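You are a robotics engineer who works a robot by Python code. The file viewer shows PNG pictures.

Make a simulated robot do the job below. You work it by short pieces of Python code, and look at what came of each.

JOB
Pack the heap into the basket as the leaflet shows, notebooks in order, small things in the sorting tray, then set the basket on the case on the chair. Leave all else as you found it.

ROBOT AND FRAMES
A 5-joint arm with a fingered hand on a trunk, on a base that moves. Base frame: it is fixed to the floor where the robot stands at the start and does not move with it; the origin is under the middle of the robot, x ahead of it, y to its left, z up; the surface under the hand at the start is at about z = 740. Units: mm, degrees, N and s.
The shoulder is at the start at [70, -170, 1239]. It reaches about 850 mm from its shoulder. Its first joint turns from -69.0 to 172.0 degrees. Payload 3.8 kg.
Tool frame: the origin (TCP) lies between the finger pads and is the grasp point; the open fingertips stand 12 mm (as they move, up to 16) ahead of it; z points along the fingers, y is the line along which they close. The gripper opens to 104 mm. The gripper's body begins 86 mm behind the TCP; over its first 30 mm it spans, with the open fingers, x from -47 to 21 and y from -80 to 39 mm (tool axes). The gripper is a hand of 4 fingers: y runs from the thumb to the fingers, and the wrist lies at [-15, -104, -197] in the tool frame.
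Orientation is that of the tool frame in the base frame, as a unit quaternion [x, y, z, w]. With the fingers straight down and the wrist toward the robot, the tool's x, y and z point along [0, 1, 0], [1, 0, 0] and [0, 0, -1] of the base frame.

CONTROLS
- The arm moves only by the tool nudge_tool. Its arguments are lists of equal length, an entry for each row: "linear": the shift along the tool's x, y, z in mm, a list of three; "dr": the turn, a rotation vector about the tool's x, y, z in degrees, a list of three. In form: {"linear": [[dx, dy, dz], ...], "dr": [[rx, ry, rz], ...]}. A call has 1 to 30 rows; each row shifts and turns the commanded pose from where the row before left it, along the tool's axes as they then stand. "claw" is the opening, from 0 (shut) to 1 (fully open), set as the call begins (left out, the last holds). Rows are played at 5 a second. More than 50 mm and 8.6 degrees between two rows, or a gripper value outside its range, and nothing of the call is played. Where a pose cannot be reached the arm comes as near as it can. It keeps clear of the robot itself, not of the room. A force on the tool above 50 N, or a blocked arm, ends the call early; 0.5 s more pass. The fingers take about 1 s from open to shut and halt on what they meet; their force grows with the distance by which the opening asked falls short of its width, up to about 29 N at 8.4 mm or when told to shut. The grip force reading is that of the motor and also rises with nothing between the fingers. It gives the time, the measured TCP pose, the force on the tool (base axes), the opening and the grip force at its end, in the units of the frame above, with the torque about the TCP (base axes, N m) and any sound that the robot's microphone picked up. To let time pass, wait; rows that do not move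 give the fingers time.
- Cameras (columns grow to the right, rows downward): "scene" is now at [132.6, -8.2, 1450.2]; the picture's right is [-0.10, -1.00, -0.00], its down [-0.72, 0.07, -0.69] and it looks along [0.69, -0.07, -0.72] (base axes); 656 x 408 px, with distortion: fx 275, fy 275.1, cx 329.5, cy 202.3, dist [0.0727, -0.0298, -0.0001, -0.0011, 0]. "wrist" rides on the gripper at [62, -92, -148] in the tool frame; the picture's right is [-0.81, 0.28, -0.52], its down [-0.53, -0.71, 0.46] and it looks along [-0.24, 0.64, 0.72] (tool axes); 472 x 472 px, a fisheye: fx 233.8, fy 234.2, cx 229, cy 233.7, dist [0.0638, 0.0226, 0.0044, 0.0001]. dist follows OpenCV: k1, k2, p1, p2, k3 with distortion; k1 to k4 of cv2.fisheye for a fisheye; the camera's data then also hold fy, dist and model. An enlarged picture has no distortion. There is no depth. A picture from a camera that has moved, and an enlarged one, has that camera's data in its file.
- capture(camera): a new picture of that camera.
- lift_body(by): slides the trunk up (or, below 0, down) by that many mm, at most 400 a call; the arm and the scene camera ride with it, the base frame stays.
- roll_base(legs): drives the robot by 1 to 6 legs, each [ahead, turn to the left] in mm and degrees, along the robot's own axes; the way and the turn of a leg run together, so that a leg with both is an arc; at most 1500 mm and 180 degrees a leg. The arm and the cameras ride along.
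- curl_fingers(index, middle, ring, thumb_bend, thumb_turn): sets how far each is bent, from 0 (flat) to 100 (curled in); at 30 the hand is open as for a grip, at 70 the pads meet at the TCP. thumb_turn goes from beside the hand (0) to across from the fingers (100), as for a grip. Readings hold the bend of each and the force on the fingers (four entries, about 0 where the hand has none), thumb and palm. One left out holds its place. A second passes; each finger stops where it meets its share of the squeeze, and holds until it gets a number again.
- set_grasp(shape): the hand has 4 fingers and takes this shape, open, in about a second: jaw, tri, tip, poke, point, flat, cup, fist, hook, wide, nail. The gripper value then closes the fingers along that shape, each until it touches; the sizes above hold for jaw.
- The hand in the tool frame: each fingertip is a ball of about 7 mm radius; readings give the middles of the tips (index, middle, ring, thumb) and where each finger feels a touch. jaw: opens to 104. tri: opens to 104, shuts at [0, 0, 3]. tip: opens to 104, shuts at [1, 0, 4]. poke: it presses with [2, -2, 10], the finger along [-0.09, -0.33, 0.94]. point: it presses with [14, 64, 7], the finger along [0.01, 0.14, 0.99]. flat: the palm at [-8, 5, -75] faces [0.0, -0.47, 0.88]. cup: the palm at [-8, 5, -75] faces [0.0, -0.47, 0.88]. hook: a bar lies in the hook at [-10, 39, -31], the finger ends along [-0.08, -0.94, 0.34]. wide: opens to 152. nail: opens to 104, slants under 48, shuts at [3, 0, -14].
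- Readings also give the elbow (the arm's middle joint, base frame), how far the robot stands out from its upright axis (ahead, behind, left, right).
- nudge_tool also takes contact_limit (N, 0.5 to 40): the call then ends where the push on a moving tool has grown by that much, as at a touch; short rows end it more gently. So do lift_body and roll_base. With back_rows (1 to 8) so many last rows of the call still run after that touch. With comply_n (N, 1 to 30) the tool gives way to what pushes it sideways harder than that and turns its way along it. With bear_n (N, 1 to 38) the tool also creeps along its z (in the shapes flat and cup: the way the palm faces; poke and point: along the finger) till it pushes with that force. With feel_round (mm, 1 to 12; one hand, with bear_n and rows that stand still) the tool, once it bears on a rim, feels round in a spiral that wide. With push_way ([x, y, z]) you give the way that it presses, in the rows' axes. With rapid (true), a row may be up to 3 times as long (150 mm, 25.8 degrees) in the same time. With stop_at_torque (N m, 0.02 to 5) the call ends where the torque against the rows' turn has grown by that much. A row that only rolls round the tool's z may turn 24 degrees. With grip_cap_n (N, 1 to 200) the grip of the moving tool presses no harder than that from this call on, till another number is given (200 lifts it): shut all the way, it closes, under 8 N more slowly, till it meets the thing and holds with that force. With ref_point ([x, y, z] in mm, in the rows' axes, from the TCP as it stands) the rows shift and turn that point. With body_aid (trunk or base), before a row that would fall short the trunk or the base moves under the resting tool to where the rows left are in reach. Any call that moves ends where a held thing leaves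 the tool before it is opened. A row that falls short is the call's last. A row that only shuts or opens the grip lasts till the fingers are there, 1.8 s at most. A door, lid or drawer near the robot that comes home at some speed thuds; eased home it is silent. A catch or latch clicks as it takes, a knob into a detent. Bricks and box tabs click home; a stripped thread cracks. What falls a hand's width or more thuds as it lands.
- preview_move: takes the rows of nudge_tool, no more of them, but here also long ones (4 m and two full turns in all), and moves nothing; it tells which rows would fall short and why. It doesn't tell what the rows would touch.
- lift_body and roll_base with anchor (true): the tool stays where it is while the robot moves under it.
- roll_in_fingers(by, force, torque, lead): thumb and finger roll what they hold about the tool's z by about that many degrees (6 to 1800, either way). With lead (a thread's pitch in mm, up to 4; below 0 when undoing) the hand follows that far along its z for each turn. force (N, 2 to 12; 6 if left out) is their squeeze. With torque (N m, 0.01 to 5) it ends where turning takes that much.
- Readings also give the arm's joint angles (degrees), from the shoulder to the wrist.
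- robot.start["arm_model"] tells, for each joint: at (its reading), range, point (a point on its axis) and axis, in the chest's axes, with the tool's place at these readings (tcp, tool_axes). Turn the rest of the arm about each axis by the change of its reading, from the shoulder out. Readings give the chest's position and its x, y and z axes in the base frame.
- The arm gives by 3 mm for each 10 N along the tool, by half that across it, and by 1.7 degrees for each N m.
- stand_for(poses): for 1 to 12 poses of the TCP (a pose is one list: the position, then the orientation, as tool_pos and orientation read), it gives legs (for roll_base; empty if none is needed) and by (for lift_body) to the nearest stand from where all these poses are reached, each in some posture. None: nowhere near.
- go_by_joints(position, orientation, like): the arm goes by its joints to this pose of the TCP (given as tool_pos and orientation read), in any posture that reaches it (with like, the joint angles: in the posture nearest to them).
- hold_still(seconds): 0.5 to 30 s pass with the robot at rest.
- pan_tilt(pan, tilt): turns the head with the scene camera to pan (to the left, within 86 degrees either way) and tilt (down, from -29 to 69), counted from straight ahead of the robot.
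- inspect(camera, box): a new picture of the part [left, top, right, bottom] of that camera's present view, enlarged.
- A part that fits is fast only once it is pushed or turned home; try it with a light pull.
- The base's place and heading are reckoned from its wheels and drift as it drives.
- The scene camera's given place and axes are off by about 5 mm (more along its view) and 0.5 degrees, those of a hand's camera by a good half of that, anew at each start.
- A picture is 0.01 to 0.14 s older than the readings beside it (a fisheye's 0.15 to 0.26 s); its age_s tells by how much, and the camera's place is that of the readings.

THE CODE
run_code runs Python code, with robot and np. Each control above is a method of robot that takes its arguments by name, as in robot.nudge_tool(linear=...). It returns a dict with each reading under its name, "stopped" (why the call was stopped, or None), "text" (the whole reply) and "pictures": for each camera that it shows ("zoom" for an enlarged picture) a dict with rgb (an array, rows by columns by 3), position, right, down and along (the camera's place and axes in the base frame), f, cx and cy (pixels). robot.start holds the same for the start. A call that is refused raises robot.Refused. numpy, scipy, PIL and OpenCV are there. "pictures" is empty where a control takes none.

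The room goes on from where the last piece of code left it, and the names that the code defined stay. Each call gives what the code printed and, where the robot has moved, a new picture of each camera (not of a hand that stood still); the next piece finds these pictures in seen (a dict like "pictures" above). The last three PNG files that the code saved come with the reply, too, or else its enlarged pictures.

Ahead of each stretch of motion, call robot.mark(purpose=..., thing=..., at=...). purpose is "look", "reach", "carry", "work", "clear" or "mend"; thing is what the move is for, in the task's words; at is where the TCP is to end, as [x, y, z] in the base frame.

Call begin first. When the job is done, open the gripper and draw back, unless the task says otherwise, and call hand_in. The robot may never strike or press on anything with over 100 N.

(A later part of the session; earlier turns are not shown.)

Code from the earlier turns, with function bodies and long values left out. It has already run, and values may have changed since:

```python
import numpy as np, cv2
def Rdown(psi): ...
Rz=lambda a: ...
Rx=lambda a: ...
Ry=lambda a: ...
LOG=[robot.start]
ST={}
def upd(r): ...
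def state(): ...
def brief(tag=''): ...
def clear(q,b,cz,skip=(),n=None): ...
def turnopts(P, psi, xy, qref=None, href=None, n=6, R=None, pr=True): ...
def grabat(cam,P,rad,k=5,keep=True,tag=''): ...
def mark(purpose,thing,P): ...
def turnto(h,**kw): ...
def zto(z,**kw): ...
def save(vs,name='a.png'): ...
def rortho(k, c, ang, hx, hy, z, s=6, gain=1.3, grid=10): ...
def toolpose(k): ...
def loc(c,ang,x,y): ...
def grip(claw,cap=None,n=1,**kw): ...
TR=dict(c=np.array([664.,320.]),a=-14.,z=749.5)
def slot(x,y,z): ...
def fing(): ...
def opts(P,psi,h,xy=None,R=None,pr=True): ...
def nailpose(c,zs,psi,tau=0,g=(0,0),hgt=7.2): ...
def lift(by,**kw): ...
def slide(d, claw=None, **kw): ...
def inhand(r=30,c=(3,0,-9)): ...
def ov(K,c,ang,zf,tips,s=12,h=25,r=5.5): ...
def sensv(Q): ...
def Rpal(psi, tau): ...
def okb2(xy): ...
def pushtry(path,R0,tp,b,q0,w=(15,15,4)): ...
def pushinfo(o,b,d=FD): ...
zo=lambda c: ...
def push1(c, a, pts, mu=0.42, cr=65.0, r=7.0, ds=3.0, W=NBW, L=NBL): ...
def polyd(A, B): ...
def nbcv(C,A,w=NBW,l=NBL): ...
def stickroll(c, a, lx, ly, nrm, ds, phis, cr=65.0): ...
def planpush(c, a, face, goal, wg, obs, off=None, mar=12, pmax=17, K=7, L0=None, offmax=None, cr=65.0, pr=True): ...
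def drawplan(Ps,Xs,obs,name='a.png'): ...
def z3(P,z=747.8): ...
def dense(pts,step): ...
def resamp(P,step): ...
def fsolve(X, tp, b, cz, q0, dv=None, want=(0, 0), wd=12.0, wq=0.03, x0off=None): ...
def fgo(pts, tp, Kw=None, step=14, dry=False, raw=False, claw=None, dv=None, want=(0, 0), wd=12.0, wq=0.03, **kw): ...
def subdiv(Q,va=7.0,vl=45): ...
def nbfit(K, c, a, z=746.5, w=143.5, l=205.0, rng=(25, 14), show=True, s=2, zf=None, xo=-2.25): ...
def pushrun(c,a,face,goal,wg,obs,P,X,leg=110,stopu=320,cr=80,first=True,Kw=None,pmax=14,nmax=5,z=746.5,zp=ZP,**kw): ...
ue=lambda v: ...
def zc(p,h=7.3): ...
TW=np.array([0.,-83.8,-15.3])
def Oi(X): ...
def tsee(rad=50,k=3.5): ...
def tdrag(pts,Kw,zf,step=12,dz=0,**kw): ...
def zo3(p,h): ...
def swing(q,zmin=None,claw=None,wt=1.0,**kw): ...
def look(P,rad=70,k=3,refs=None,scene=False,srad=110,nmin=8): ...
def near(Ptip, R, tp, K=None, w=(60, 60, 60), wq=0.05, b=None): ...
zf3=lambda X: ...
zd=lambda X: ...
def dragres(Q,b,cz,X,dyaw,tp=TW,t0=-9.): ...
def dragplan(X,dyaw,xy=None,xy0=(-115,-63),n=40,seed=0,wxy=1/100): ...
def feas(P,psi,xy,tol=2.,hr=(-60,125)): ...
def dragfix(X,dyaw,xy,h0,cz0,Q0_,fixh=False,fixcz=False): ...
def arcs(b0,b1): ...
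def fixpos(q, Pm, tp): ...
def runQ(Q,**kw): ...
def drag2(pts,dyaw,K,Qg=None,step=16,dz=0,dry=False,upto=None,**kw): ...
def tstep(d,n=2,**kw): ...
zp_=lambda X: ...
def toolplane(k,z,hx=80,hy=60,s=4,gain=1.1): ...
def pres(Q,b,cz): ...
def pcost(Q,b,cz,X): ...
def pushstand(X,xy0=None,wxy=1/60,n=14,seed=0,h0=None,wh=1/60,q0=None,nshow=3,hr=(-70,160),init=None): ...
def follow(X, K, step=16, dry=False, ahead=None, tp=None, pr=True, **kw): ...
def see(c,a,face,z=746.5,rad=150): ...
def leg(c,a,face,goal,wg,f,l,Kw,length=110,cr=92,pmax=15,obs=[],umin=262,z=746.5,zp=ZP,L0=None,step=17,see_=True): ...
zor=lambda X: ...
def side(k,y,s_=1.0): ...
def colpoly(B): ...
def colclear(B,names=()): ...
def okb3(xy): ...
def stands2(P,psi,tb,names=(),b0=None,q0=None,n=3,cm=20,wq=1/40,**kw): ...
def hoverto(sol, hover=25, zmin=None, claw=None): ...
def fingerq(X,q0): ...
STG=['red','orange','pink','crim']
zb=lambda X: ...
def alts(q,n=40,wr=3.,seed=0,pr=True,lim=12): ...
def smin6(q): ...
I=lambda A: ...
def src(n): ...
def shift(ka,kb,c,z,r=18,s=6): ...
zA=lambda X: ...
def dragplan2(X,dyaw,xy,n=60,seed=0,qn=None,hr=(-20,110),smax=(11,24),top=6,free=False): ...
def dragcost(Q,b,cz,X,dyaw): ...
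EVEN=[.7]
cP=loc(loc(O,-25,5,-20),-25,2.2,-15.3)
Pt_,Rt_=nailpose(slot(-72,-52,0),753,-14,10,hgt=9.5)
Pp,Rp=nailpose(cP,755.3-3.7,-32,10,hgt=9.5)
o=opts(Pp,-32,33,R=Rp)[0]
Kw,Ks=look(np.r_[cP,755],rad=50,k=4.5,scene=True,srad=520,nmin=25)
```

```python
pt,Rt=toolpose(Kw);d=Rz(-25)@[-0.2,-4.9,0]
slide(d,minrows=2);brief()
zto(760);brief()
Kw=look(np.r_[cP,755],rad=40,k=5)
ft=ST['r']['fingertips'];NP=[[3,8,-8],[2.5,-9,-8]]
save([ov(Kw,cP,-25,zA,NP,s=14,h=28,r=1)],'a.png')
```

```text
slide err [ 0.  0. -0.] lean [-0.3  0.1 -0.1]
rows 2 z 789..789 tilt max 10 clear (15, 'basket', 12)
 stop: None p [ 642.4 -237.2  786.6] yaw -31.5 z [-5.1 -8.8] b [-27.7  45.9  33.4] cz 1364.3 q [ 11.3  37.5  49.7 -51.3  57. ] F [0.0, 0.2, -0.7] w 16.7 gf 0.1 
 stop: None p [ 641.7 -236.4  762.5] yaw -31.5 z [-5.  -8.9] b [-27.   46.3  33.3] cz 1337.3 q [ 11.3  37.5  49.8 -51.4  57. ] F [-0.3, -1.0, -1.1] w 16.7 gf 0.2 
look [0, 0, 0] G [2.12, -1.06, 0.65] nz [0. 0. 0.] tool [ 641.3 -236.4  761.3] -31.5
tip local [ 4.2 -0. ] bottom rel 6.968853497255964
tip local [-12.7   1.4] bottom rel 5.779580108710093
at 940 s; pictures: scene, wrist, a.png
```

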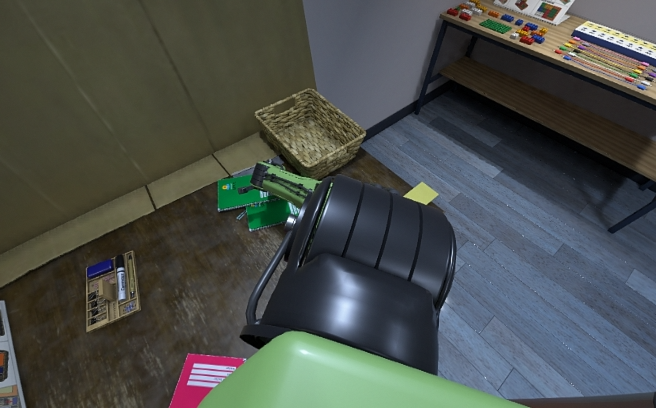

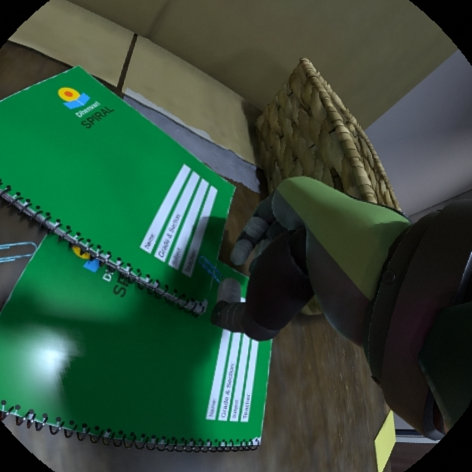

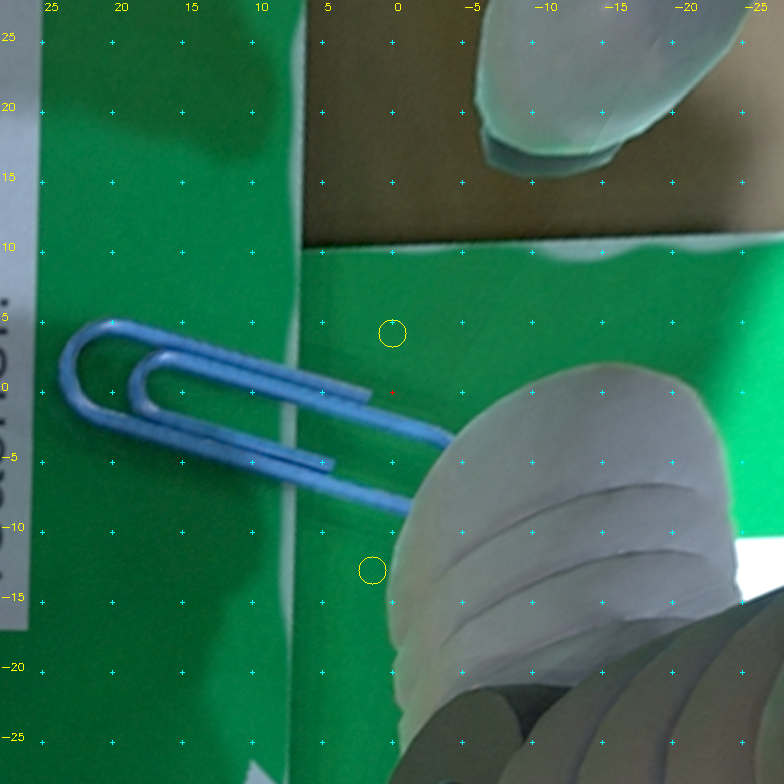

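```python
slide(Rz(-25)@[-0.4,-1.0,0],minrows=2)
s=state();lift(747.8-(s['p'][2]+toolpose(Kw)[0][2])/2,contact_limit=2.0);brief();fing()
Kw=look(np.r_[cP,755],rad=40,k=5)
save([ov(Kw,cP,-25,zA,NP,s=14,h=28,r=1)],'a.png')
```

```text
slide err [ 0.  0. -0.] lean [-0.1  0.  -0. ]
rows 2 z 762..762 tilt max 10 clear (14, 'basket', 12)
 stop: None p [ 640.7 -238.9  748.7] yaw -31.5 z [-5.  -8.9] b [-28.1  46.   33.3] cz 1325.0 q [ 11.   37.6  50.  -51.4  57.2] F [-0.9, -0.7, -0.2] w 16.7 gf 0.1 
  ff [0.0, 0.1, 0.0, 0.1, 0.1, 0.0] touch None tips [3.1, 15.2, -14.8] [2.1, -16.6, -15.1]
look [0, 0, 0] G [2.12, -1.06, 0.65] nz [0. 0. 0.] tool [ 642.2 -238.8  749.9] -31.4
tip local [ 6.  -1.8] bottom rel -4.340338355501217
tip local [-10.9  -0.4] bottom rel -5.511846732442109
at 944 s; pictures: scene, wrist, a.png
```

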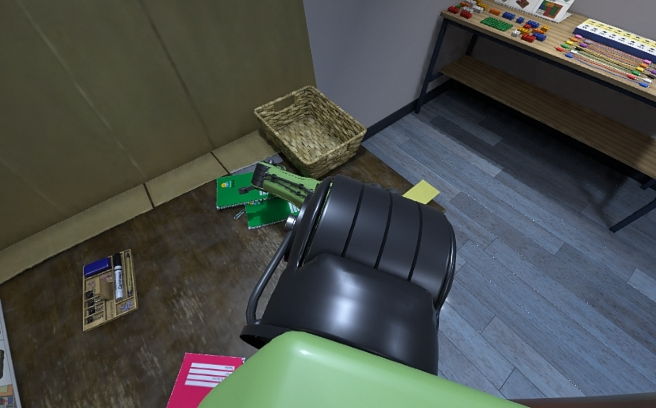

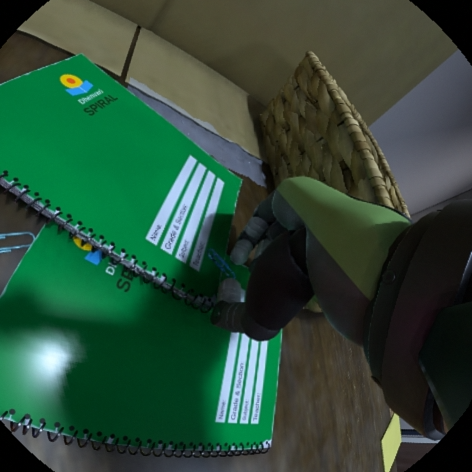

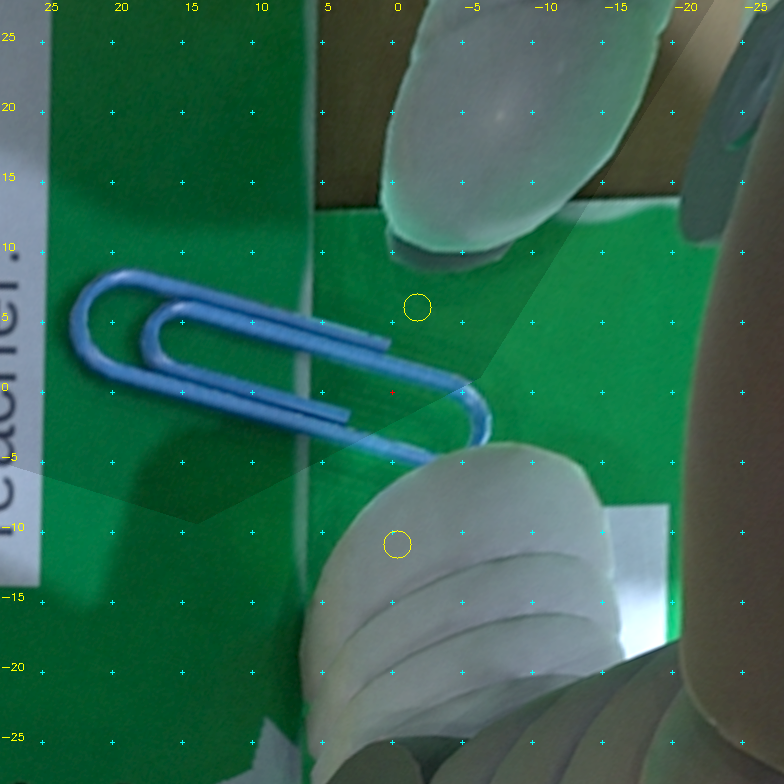

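```python
lift(-2.2,contact_limit=2.5);brief()
grip(0,cap=2,n=7);brief();fing()
Kw=look(np.r_[cP,755],rad=40,k=5)
save([ov(Kw,cP,-25,zA,NP,s=14,h=28,r=1)],'a.png')
```

```text
stop: None p [ 640.1 -238.5  746.1] yaw -31.5 z [-5.1 -8.8] b [-27.6  47.1  33.3] cz 1323.4 q [ 11.1  37.5  49.7 -51.1  57.1] F [-0.4, 0.0, 1.4] w 16.7 gf 0.1 
 stop: None p [ 640.2 -238.5  746. ] yaw -31.5 z [-5.1 -8.8] b [-27.5  47.3  33.3] cz 1323.5 q [ 11.1  37.5  49.7 -51.1  57.1] F [-0.4, 0.1, 0.1] w 2.5 gf 1.9 
  ff [1.1, 0.0, 0.1, 0.1, 1.5, 0.0] touch [[6.2, 0.8, -8.8], None, None, [6.5, -8.2, -10.0]] tips [4.9, 5.9, -13.9] [2.7, -11.1, -14.6]
look [0, 0, 0] G [2.12, -1.06, 0.65] nz [0. 0. 0.] tool [ 641.7 -236.9  746.7] -31.4
tip local [ 4.8 -0.4] bottom rel -7.664361994554383
tip local [-12.2   1.1] bottom rel -8.849223538348838
at 951 s; pictures: scene, wrist, a.png
```

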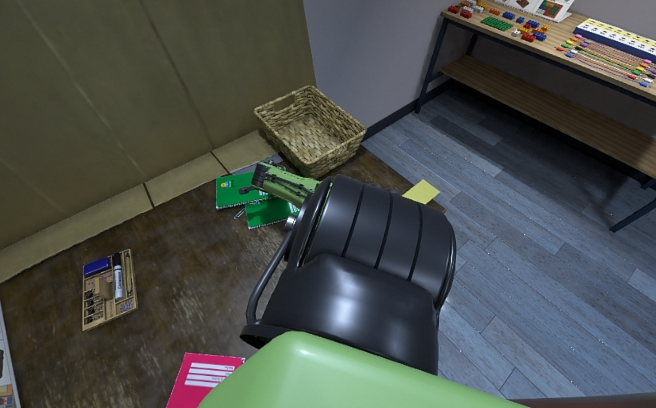

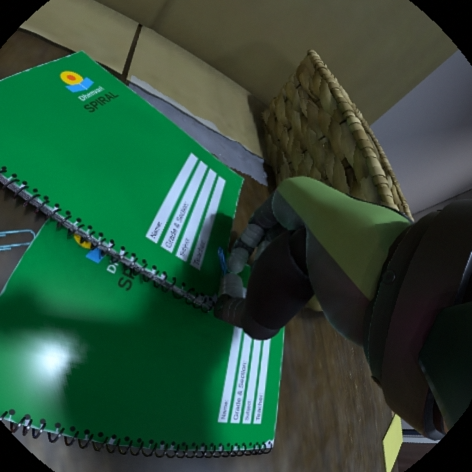

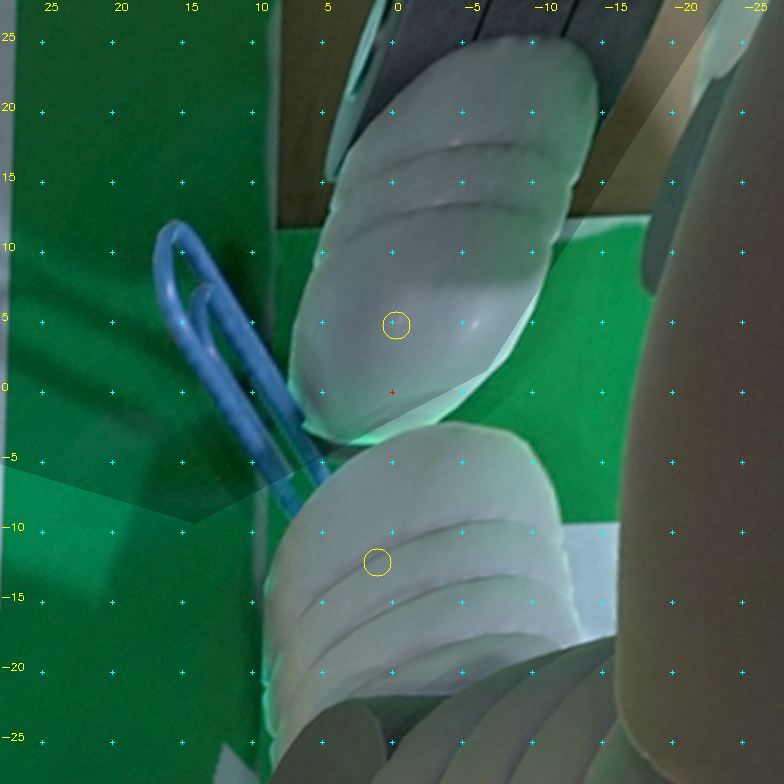

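```python
mark('carry','small paper clip',slot(-72,-52,745))
lift(12);brief();fing()
Kw=look(np.r_[cP,765],rad=40,k=5)
save([inhand(25,(8,-3,-12)),cv2.resize(toolplane(Kw,-12,30,30,s=7.5),(450,450))],'a.png')
```

```text
stop: None p [ 641.5 -238.4  758.2] yaw -31.5 z [-5.  -8.9] b [-28.3  46.   33.3] cz 1334.7 q [ 11.   37.6  50.  -51.3  57.1] F [-0.3, 0.5, 0.9] w 2.2 gf 2.1 
  ff [1.6, 0.1, 0.0, 0.0, 1.8, 0.0] touch [[5.2, 0.2, -7.7], None, None, [5.4, -6.9, -9.1]] tips [4.9, 5.9, -13.9] [2.7, -11.1, -14.6]
look [0, 0, 0] G [2.12, -1.06, 0.65] nz [0. 0. 0.] tool [ 642.1 -238.2  759.9] -31.4
at 951 s; pictures: scene, wrist, a.png
```

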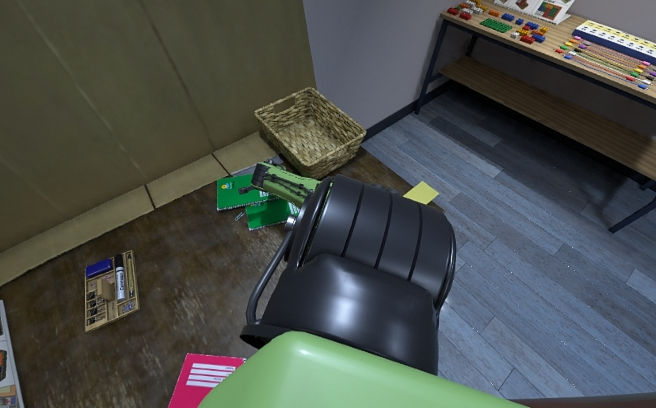

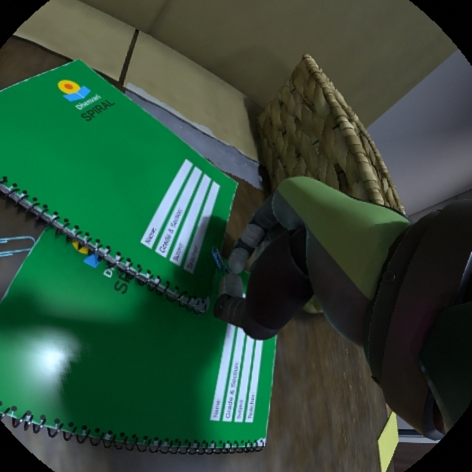

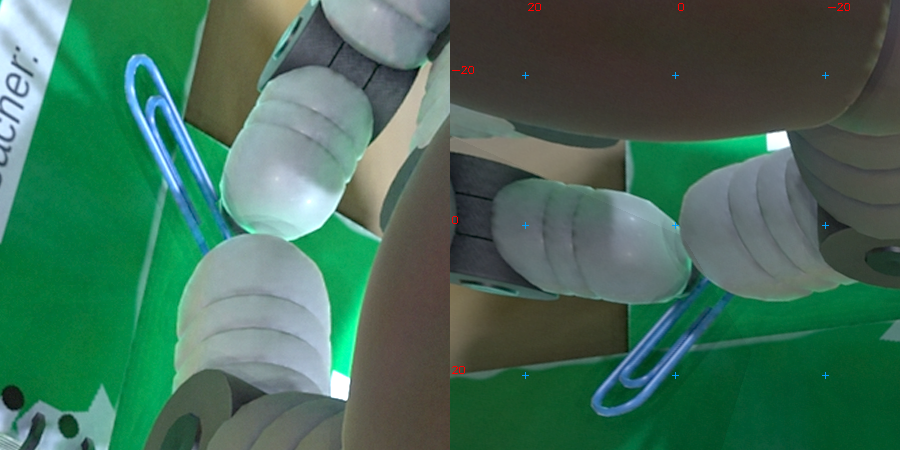

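```python
CLs=np.array([14.5,-1,-13.])
Rt_=Rdown(-14)@Ry(-10);tg=slot(-71,-41.5,757);Pt_=tg-Rt_@CLs;print(Pt_)
o=opts(Pt_,-14,80,R=Rt_)[0]
lift(max(25,o['cz']+32-state()['cz']));fing()
swing(o['q'],zmin=775);brief();fing()
turnto(79.6);brief();fing()
Kw,Ks=look(tg,rad=55,k=4.5,scene=True,srad=520,nmin=25);pt,Rt=toolpose(Kw);print('clip',Rz(-TR['a'])@(pt+Rt@CLs-np.r_[TR['c'],0]))
save([rortho(Kw,tg[:2],TR['a'],45,45,749.5,s=6,grid=5),cv2.resize(inhand(25,(8,-3,-12))['rgb'],(540,540))],'a.png')
```

```text
[580.2 278.3 746.7]
  h80 [  2  37  68 -79  86] cz1314 mg36 s7/25 cl147
  ff [1.5, 0.0, 0.1, 0.0, 2.0, 0.0] touch [[5.0, 1.0, -8.3], None, None, [6.3, -7.0, -9.4]] tips [4.9, 5.9, -13.9] [2.7, -11.1, -14.6]
rows 6 z 783..792 tilt max 10 clear (2, 'basket', 12)
 stop: stopped in row 6: the held thing left the tool; the commanded pose is now the measured one p [ 574.5 -238.3  792.4] yaw -55.1 z [-8.3 -5.4] b [-27.6  47.1  33.3] cz 1359.5 q [  3.1  37.5  64.9 -74.4  80.9] F [0.6, 0.2, 0.6] w 0.4 gf 2.2 
  ff [0.0, 0.0, 0.1, 0.0, 0.1, 0.1] touch None tips [4.2, 4.3, -13.4] [2.3, -10.9, -15.6]
 stop: None p [588.5 300.2 792.3] yaw -7.6 z [-1.6 -9.8] b [-27.8  47.2  81. ] cz 1359.5 q [  2.9  37.5  65.3 -74.6  80.9] F [0.2, -0.6, 0.0] w 0.1 gf 2.2 
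  ff [0.0, 0.0, 0.0, 0.1, 0.0, 0.1] touch None tips [4.4, 3.9, -14.4] [3.3, -8.7, -15.9]
look [4, 403, 0, 301, 0, 218] G [1.0, -1.15, -0.1] nz [-0.1  0.1 -0.1] tool [592.4 291.7 791.6] -8.2
clip [-64.  -25.8 801.9]
at 957 s; pictures: scene, wrist, a.png
```

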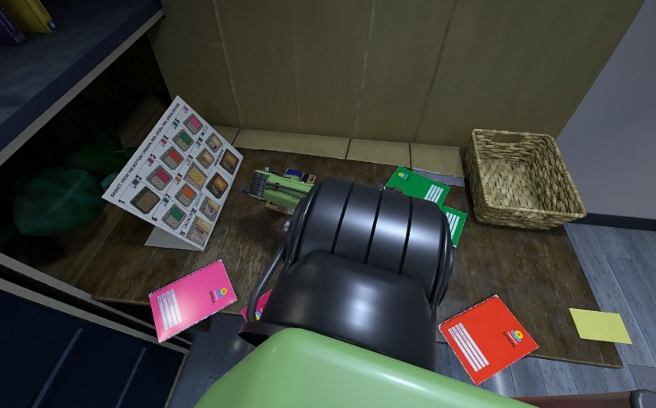

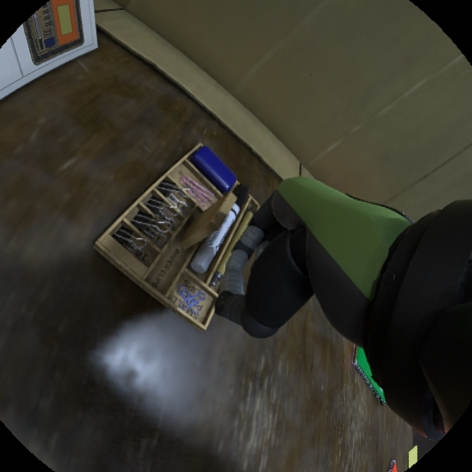

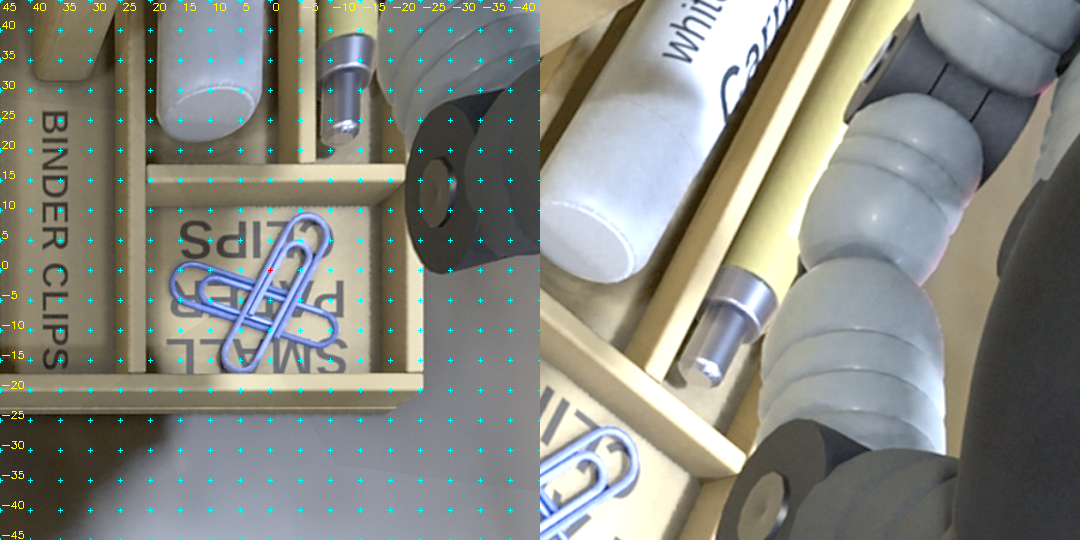

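```python
Ks2=grabat('scene',[600,-230,746],200,5.5);Kw2=grabat('wrist',[580,-230,746],160,5.5)
save([rortho(Ks2,(600,-230),0,170,170,747,s=2.5,grid=50),rortho(Kw2,(600,-230),0,170,170,747,s=2.5,grid=50)],'a.png')
```

```text
at 957 s; pictures: a.png
```

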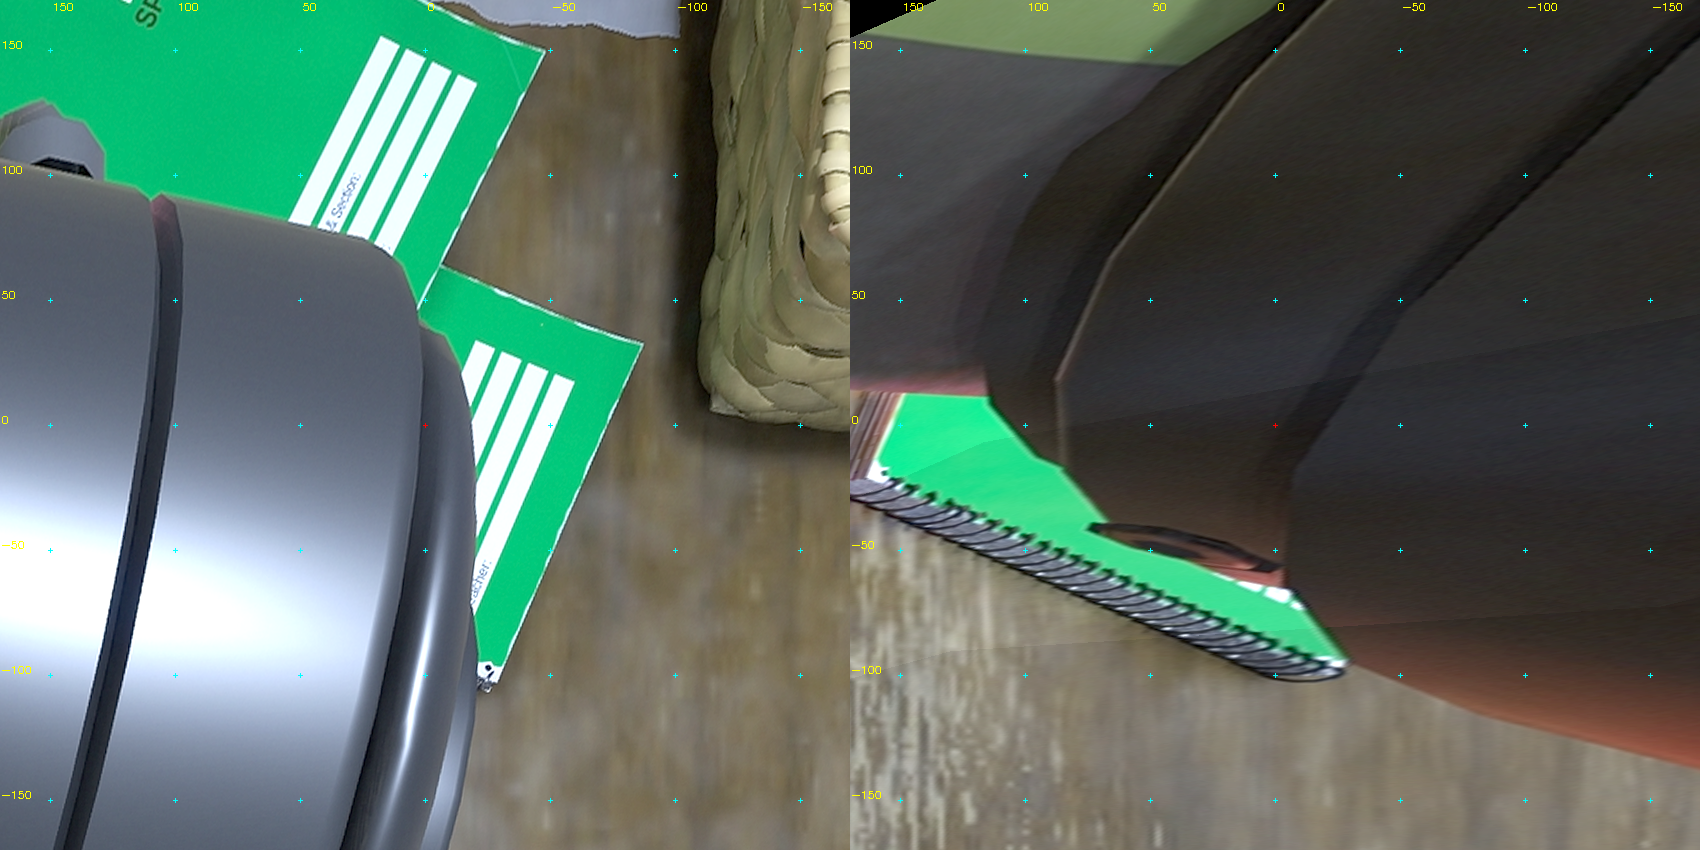

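```python
HELD=[[0,-84,-15,10],[0,80,-15,14],[-25,80,-15,14]]
X=np.array([np.r_[p,753.8] for p in np.linspace([600,-205],[575,-255],3)])
res=dragplan2(X,0,state()['b'][:2],n=50,hr=(30,100))
```

```text
c9.0 b [-28.  47.  47.] cz1236 q0 [-36.  68.  68.  -5.  87.] q1 [-44.  71.  74. -20.  83.] yaw [15. 15.] tx [-12.  -9.  -6.] ty [ -2.  -8. -17.] s 11/20
c10.4 b [-28.  47.  89.] cz1203 q0 [157. 132.  43. -68. -88.] q1 [162. 133.  53. -65. -99.] yaw [17. 17.] tx [-7. -6. -6.] ty [ -3.  -8. -17.] s 7/25
c10.6 b [-28.  47.  52.] cz1299 q0 [-27.  56.  51.   8.  71.] q1 [-34.  58.  56.  -5.  67.] yaw [21. 21.] tx [-13.  -9.  -5.] ty [ -4.  -9. -16.] s 10/26
c10.7 b [-28.  47.  56.] cz1340 q0 [-18.  50.  30.  20.  64.] q1 [-25.  51.  38.   6.  61.] yaw [21. 21.] tx [-14.  -9.  -5.] ty [ -4.  -9. -16.] s 12/25
c11.8 b [-28.  47.  60.] cz1356 q0 [-11.  47.  14.  25.  60.] q1 [-19.  48.  20.  16.  59.] yaw [20. 20.] tx [-12. -10.  -5.] ty [ -8. -10. -15.] s 12/14
c13.1 b [-28.  47.  33.] cz1292 q0 [ 38.  34.  13. -97. 154.] q1 [  21.   36.   37. -106.  161.] yaw [-151. -151.] tx [ -9. -12. -12.] ty [ 8.  9. 19.] s 9/20
at 957 s; pictures: none, as the robot has not moved
```

```python
def chk(r):
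    assert not r.get('stopped'),r['stopped']
    return r
x=res[2];Qd=x[4:].reshape(3,5)
mark('mend','small paper clip',[680,-175,815])
chk(lift(40));chk(turnto(52.5))
upd(robot.set_grasp(shape='wide'))
chk(swing(Qd[0],zmin=822));brief()
Kw,Ks=look([590,-225,747],rad=110,k=3,scene=True,srad=520,nmin=25)
save([rortho(Kw,(600,-220),0,130,130,747,s=3.5,grid=20)],'a.png')
```

```text
rows 11 z 822..858 tilt max 13 clear (80, 'basket', 8)
 stop: None p [ 681.5 -168.3  859. ] yaw 21.7 z [12.9  0.9] b [-27.1  48.   52.3] cz 1400.0 q [-27.5  56.6  51.2   7.5  71.5] F [0.1, -0.3, 0.5] w 151.8 gf 0.2 
look [10, 414, 12, 126, 0, 295] G [1.26, -1.8, 0.4] nz [-0.3 -0.1  0.3] tool [ 684.1 -163.   859. ] 22.2
at 963 s; pictures: scene, wrist, a.png
```

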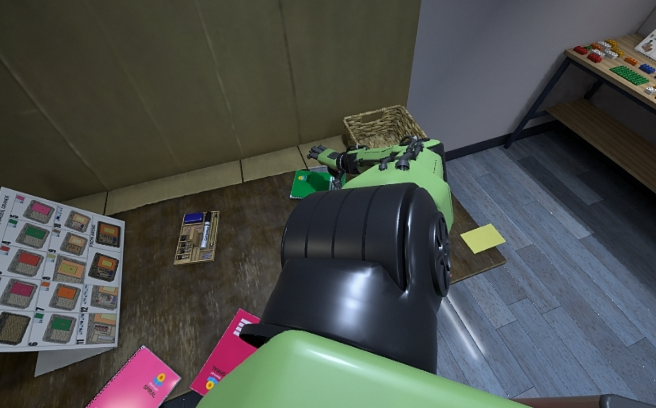

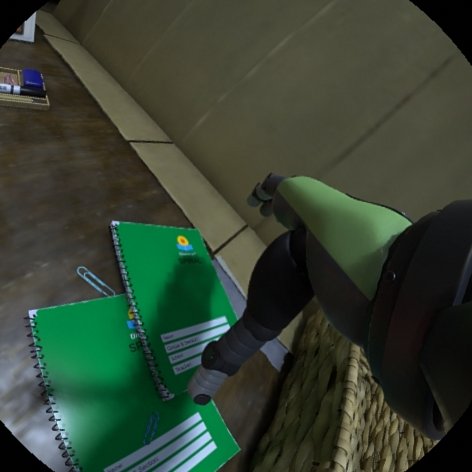

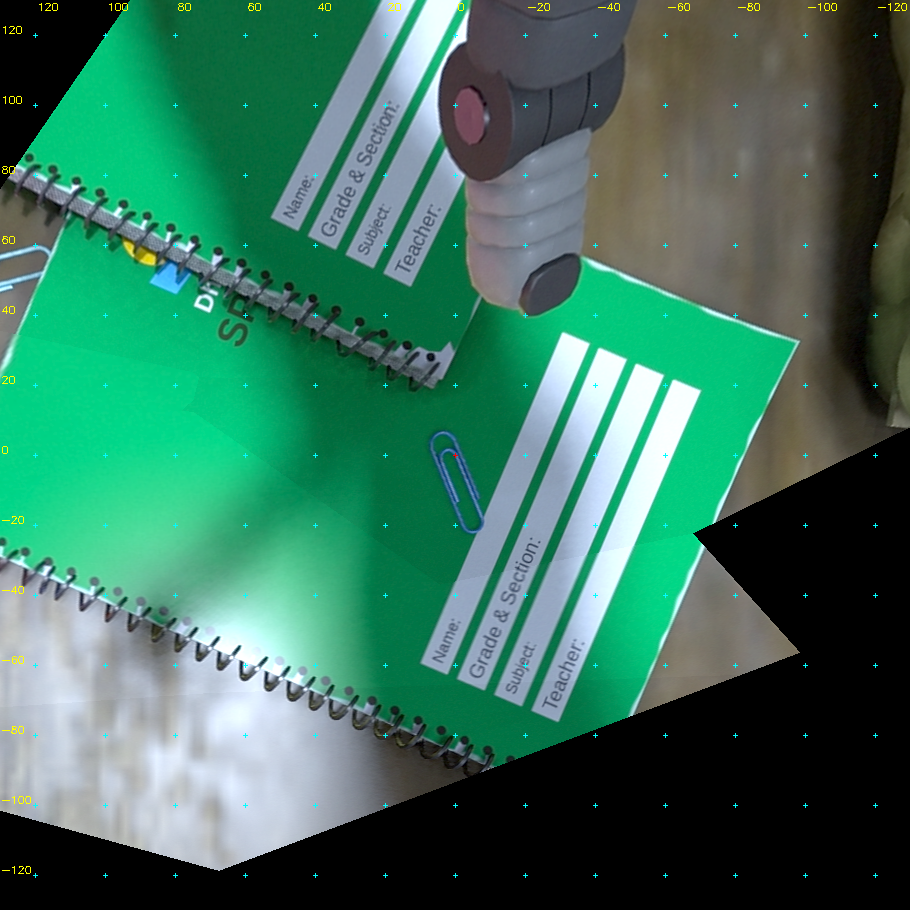

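```python
K=grabat('wrist',[592,-220,747],35,5.5);save([rortho(K,(592,-220),20,25,25,747.5,s=14,grid=5),rortho(Kw,(607,-95),-24.5,50,50,747,s=7,grid=10)],'a.png')
X=np.array([np.r_[p,753.8] for p in np.linspace([587.3,-222.1],[603.4,-90.2],5)])
EVEN[0]=.4
res=dragplan2(X,52,state()['b'][:2],n=50,hr=(30,100),top=4)
Pp,Rp=nailpose(loc((607,-82.5),-25,0,6.5),747-3.7,-25,0,hgt=9.5);print(Pp)
for h in range(26,56,4): opts(Pp,-25,h,R=Rp)
```

```text
c2.3 b [-27.  47.  69.] cz1334 q0 [-25.  49.  13.  18.  89.] q1 [-29.  51.  36.  36.  56.] yaw [ 3. 55.] tx [ -6.  -9. -13.] ty [-4.  1. -4.] s 12/19
c3.1 b [-27.  47.  56.] cz1277 q0 [-44.  63.  59. -12. 103.] q1 [-33.  60.  64.  17.  60.] yaw [-1. 51.] tx [ -6.  -8. -16.] ty [-5.  0. -4.] s 11/24
c3.3 b [-27.  47.  64.] cz1324 q0 [-33.  53.  34.   5.  93.] q1 [-29.  53.  46.  28.  55.] yaw [ 1. 53.] tx [ -5.  -9. -15.] ty [-4.  1. -5.] s 12/24
c9.6 b [-27.  47.  40.] cz1290 q0 [  32.   39.   12. -101.  157.] q1 [ 16.  35.  52. -98. 122.] yaw [-153. -101.] tx [-18. -15.  -5.] ty [14. -3. -2.] s 8/23
[609.5 -79.5 738.8]
  h26 [ 13  28 100 -89  50] cz1138 mg26 s12/58 cl47
  h30 [  6  31  93 -78  57] cz1206 mg37 s10/40 cl112
  h34 [  2  33  86 -69  63] cz1255 mg46 s8/36 cl139
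  h38 [ -2  34  79 -62  69] cz1292 mg53 s8/34 cl139
  h42 [ -4  35  73 -56  74] cz1323 mg58 s9/32 cl139
  h46 [ -7  36  67 -51  79] cz1349 mg59 s10/32 cl139
  h50 [ -9  37  62 -46  83] cz1370 mg57 s11/32 cl139
  h54 [-10  38  56 -41  88] cz1389 mg54 s13/32 cl139
at 963 s; pictures: a.png
```

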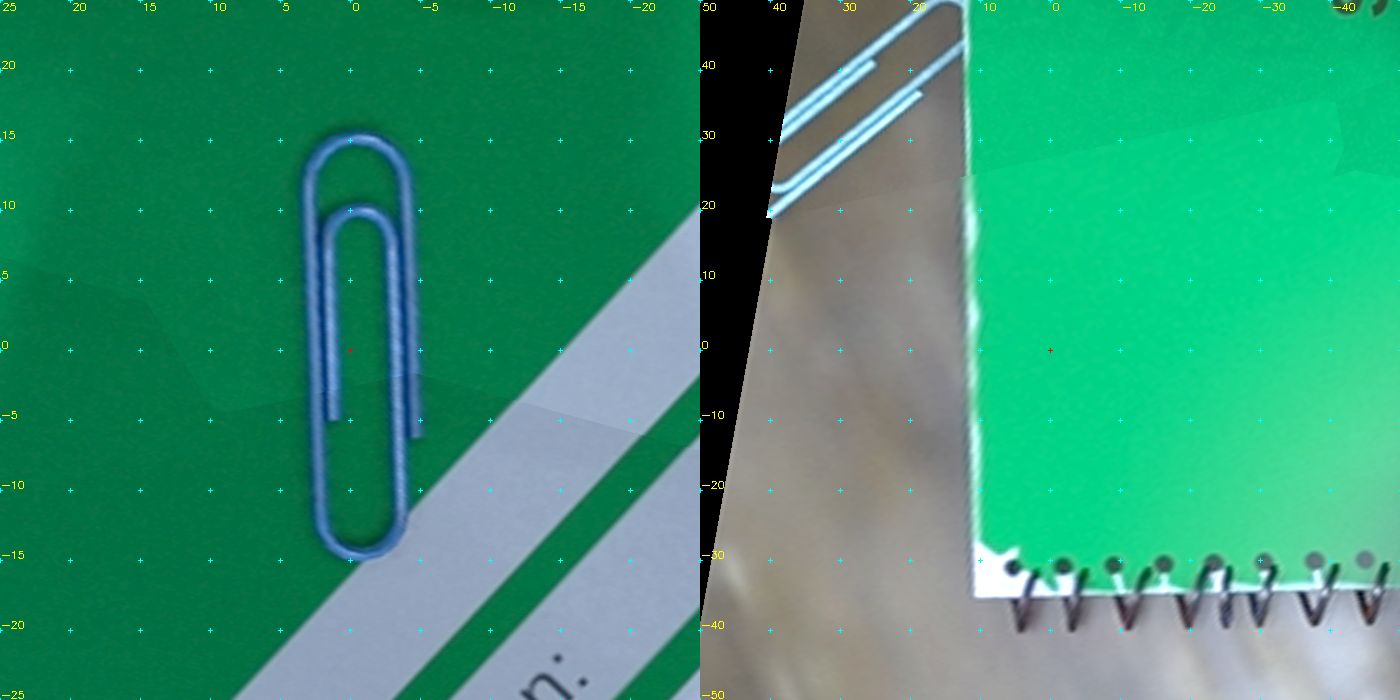

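```python
c2=np.array([592.6,-220.5]);pad=loc(c2,22,-4.5,0);Eo=loc((607,-95),-24.5,-2,11.5);pe=loc(Eo,-23.5,0,-8.5)
X=np.array([np.r_[p,753.8] for p in np.linspace(pad,pe,5)]);s=state()
h,cz,Qd=dragfix(X,50,s['b'][:2],s['b'][2],1255,np.array([[-48,68,66,-20,105],[-35,64,70,14,62.]]),fixh=True);print(np.round(sensv(Qd)[0]),np.round(sensv(Qd)[1]),min(clear(q,s['b'],cz,skip=('desk',)) for q in Qd))
```

```text
c3.0 h52.8 cz1247 q0 [-49.  71.  68. -19. 111.] q1 [-33.  64.  71.  10.  66.] yaw [-3.  9. 22. 34. 47.] tx [ -7.  -6.  -8. -12. -16.] ty [-5. -1.  0. -1. -3.] err 0.0
[15.  6.  6.  6.  5.] [21. 12. 10. 11. 14.] (23, 'basket', 8)
at 963 s; pictures: none, as the robot has not moved
```

```python
z747=lambda X:747.+0*X[0]
mark('mend','small paper clip',np.r_[pad+[84,-4],750])
chk(swing(Qd[0],zmin=800));brief()
s=state();th=s['p']+s['R']@TW;chk(lift(753.8+14-th[2]));brief()
Kw,th=tsee(rad=45,k=5);print('thumb',th)
save([ov(Kw,c2,22,z747,[TW],s=12,h=30)],'a.png')
```

```text
rows 6 z 859..902 tilt max 13 clear (55, 'basket', 11)
 stop: None p [ 673.4 -229.7  902.3] yaw -3.4 z [ 7.1 -5.6] b [-27.3  47.1  52.8] cz 1400.0 q [-48.8  70.5  67.9 -19.2 110.8] F [0.4, 0.4, -0.4] w 151.8 gf 0.0 
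 stop: None p [ 671.8 -230.3  762.4] yaw -3.6 z [ 6.9 -5.7] b [-29.   45.4  52.8] cz 1261.9 q [-49.1  70.6  68.1 -19.3 111. ] F [-0.9, 0.1, 0.4] w 151.8 gf 0.0 
look [0, 0, 0] G [1.26, -1.8, 0.4] nz [0. 0. 0.] tool [ 671.9 -228.3  763.4] -3.4
thumb [ 587.  -221.9  767.8]
tip local [-5.7  0.7] bottom rel 13.77607842922805
at 968 s; pictures: scene, wrist, a.png
```

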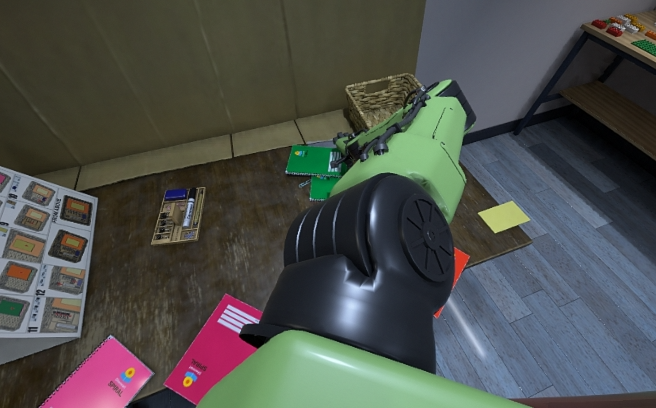

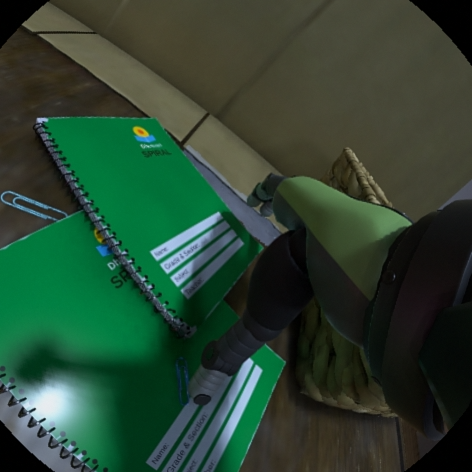

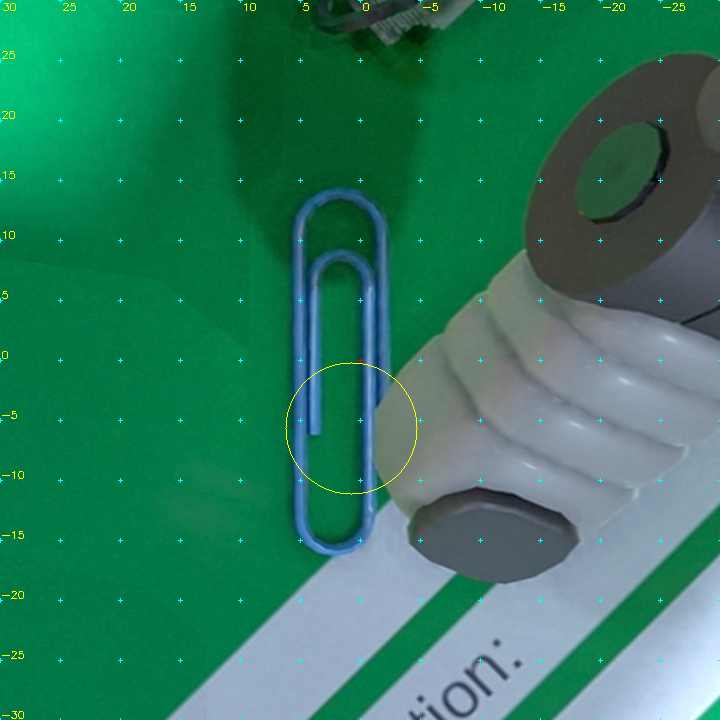

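```python
chk(tstep(Rz(22)@[0,1.2,0]+[0,0,-3],n=2))
lift(-15,contact_limit=2.5);brief();fing()
Kw,th=tsee(rad=45,k=5);print('thumb',th)
save([ov(Kw,c2,22,z747,[TW],s=12,h=30)],'a.png')
```

```text
stop: the force on the tool changed by as much as was asked; the commanded pose is now the measured one p [ 670.4 -228.3  751. ] yaw -3.4 z [ 6.8 -5.6] b [-28.4  44.9  52.8] cz 1251.9 q [-48.9  70.2  68.2 -19.4 110.6] F [-0.9, 0.0, 0.4] w 151.9 gf 0.0 
  ff [0.1, 0.0, 0.0, 0.0, 0.8, 0.0] touch [None, None, None, [0.5, -85.3, -7.9]] tips [5.7, 81.8, -14.9] [0.2, -83.6, -15.2]
look [0, 0, 0] G [1.26, -1.8, 0.4] nz [0. 0. 0.] tool [ 671.3 -228.8  751. ] -3.4
thumb [ 586.5 -222.4  755.6]
tip local [-6.4  0.5] bottom rel 1.5901972470113606
at 970 s; pictures: scene, wrist, a.png
```

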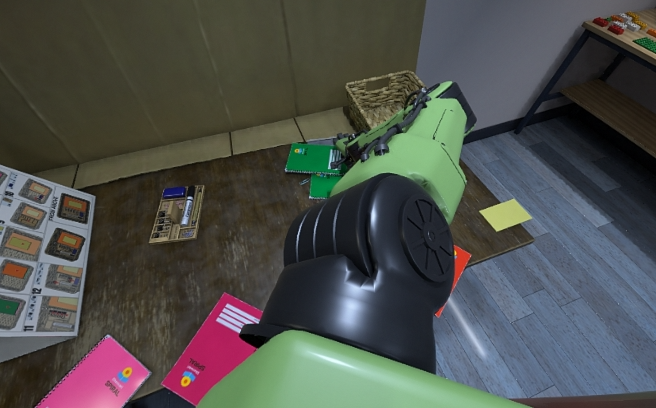

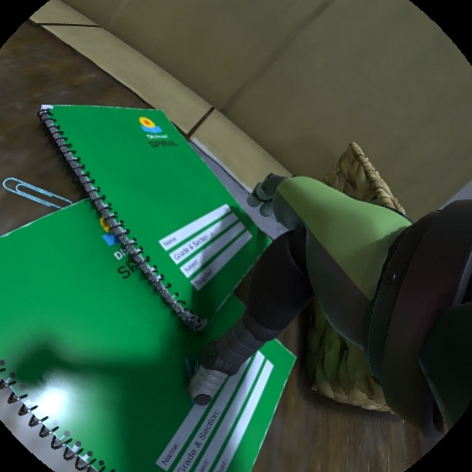

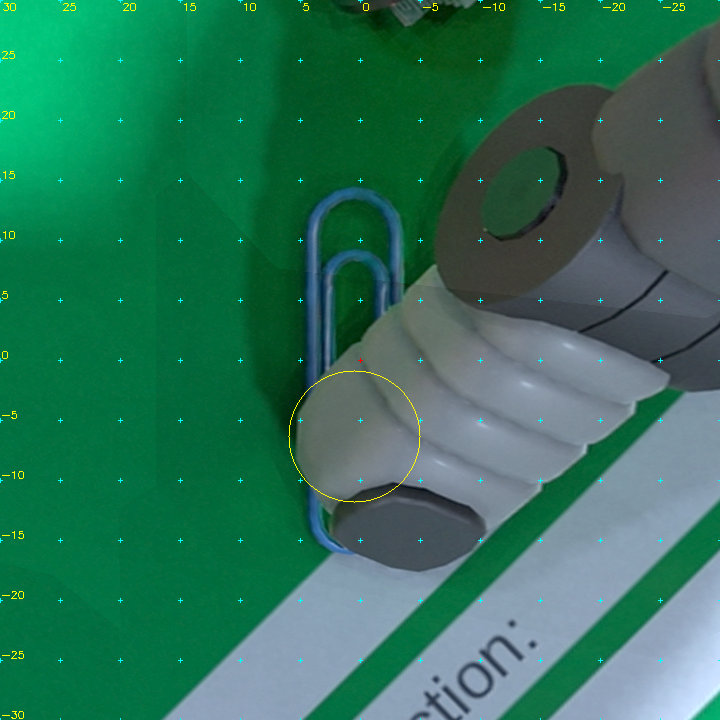

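```python
chk(lift(-1.3));fing()
mark('mend','small paper clip',np.r_[pe+84*np.array([np.cos(np.radians(47)),np.sin(np.radians(47))]),765])
Kw,th=tsee(rad=45,k=5)
pe1=loc(Eo,-23.5,0,-30);pts=np.linspace(th[:2],pe1,5)[1:]
Q=drag2(pts,45,Kw,Qg=Qd[1:],dz=0,dry=True);print(np.round(sensv(Q)[0]),np.round(sensv(Q)[1]))
assert sensv(Q)[0].max()<18
Q=drag2(pts,45,Kw,Qg=Q[1:],dz=0,step=12,contact_limit=6)
Kw,th=tsee(rad=45,k=5);print('thumb',th)
save([ov(Kw,Eo,-23.5,z747,[TW],s=8,h=50)],'a.png')
```

```text
ff [0.0, 0.1, 0.1, 0.1, 1.4, 0.1] touch [None, None, None, [0.3, -85.2, -9.8]] tips [5.7, 81.8, -14.9] [0.3, -84.0, -15.3]
look [0, 0, 0] G [1.26, -1.8, 0.4] nz [0. 0. 0.] tool [ 671.3 -228.9  749.4] -3.5
yaw [-3.  8. 19. 30. 41.] tx [ -7.  -6.  -7. -10. -14.] ty [-5. -1.  0. -0. -2.] err 0.0 q1 [-35.  65.  70.   9.  71.]
rows 13
[15.  6.  6.  6.  5.] [24. 13. 11. 10. 12.]
yaw [-3.  8. 19. 30. 41.] tx [ -7.  -6.  -7. -10. -14.] ty [-5. -1.  0. -0. -2.] err 0.0 q1 [-35.  65.  70.   9.  71.]
rows 13
 stop: None p [662.4 -55.1 758.1] yaw 41.3 z [11.   7.8] b [-28.6  46.   52.8] cz 1251.4 q [-35.5  65.2  70.2   8.7  71.3] F [0.2, 0.7, 2.9] w 152.0 gf 0.0 
  ff [0.0, 0.1, 0.0, 0.0, 1.2, 0.1] touch [None, None, None, [0.1, -86.3, -9.7]] tips [5.7, 81.8, -14.9] [0.1, -83.6, -17.3]
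look [0, 0, 0] G [1.26, -1.8, 0.4] nz [0. 0. 0.] tool [661.3 -55.3 758.3] 41.2
thumb [ 597.1 -111.   753.6]
tip local [ -0.9 -30.2] bottom rel -0.41879533178882866
at 978 s; pictures: scene, wrist, a.png
```

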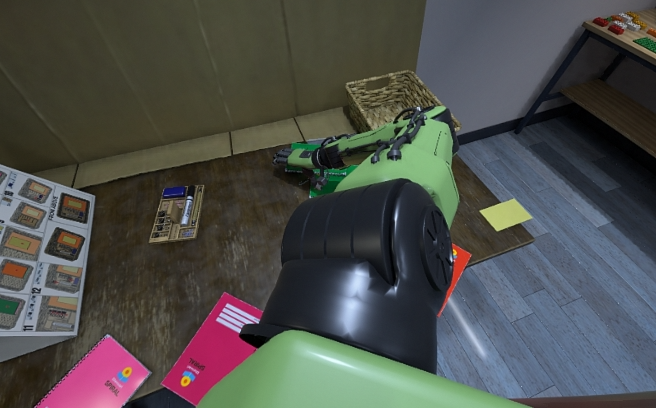

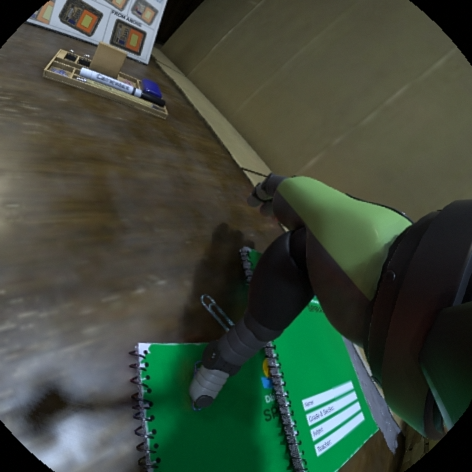

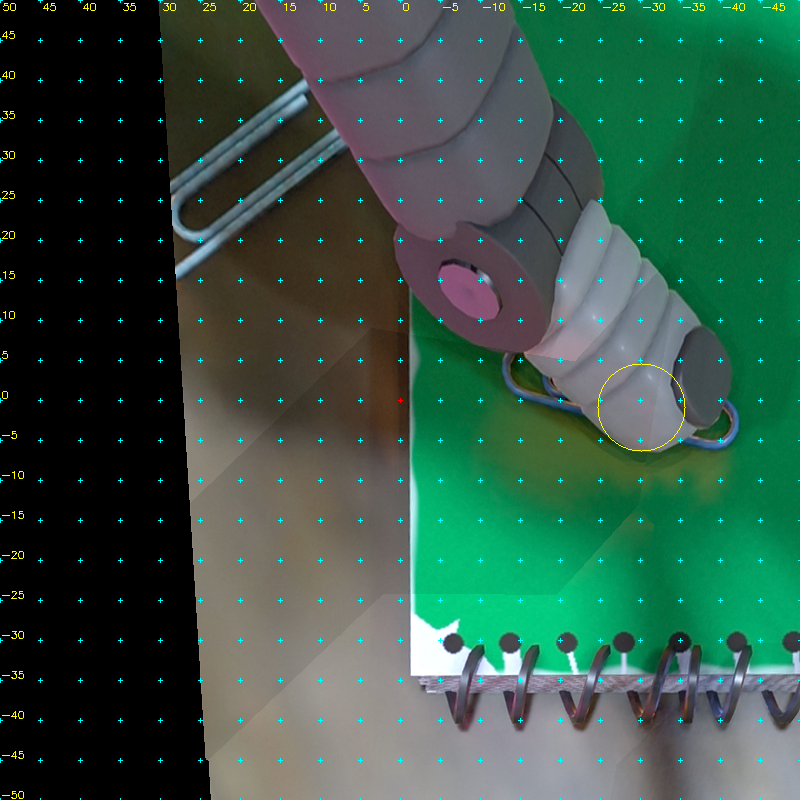

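```python
pe2=loc(Eo,-23.5,-1,-9.5);pts=np.linspace(th[:2],pe2,3)[1:]
Q=drag2(pts,19,Kw,dz=-0.4,dry=True);print(np.round(sensv(Q)[0]),np.round(sensv(Q)[1]))
assert sensv(Q)[0].max()<18
Q=drag2(pts,19,Kw,Qg=Q[1:],dz=-0.4,step=10,contact_limit=6)
Kw,th=tsee(rad=45,k=5);print('thumb',th)
save([ov(Kw,Eo,-23.5,z747,[TW],s=12,h=32)],'a.png')
```

```text
yaw [41. 50. 60.] tx [-14. -16. -19.] ty [-1. -4. -8.] err 0.0 q1 [-33.  63.  70.  19.  54.]
rows 7
[5. 5. 5.] [12. 14. 17.]
yaw [41. 50. 60.] tx [-14. -16. -19.] ty [-1. -4. -8.] err 0.0 q1 [-33.  63.  70.  19.  54.]
rows 7
 stop: None p [651.9 -19.6 767.9] yaw 59.9 z [17.  11.3] b [-28.8  45.9  52.8] cz 1251.4 q [-32.8  63.1  69.6  18.9  53.9] F [-1.0, -1.3, 1.4] w 152.0 gf 0.0 
  ff [0.0, 0.1, 0.0, 0.1, 2.7, 0.1] touch [None, None, None, [1.4, -86.5, -11.1]] tips [5.7, 81.8, -14.9] [-0.2, -84.6, -16.9]
look [0, 0, 0] G [1.26, -1.8, 0.4] nz [0. 0. 0.] tool [652.2 -19.7 766.9] 59.8
thumb [607.8 -91.3 754.1]
tip local [ 1.1 -7.8] bottom rel 0.1392721279997886
at 982 s; pictures: scene, wrist, a.png
```

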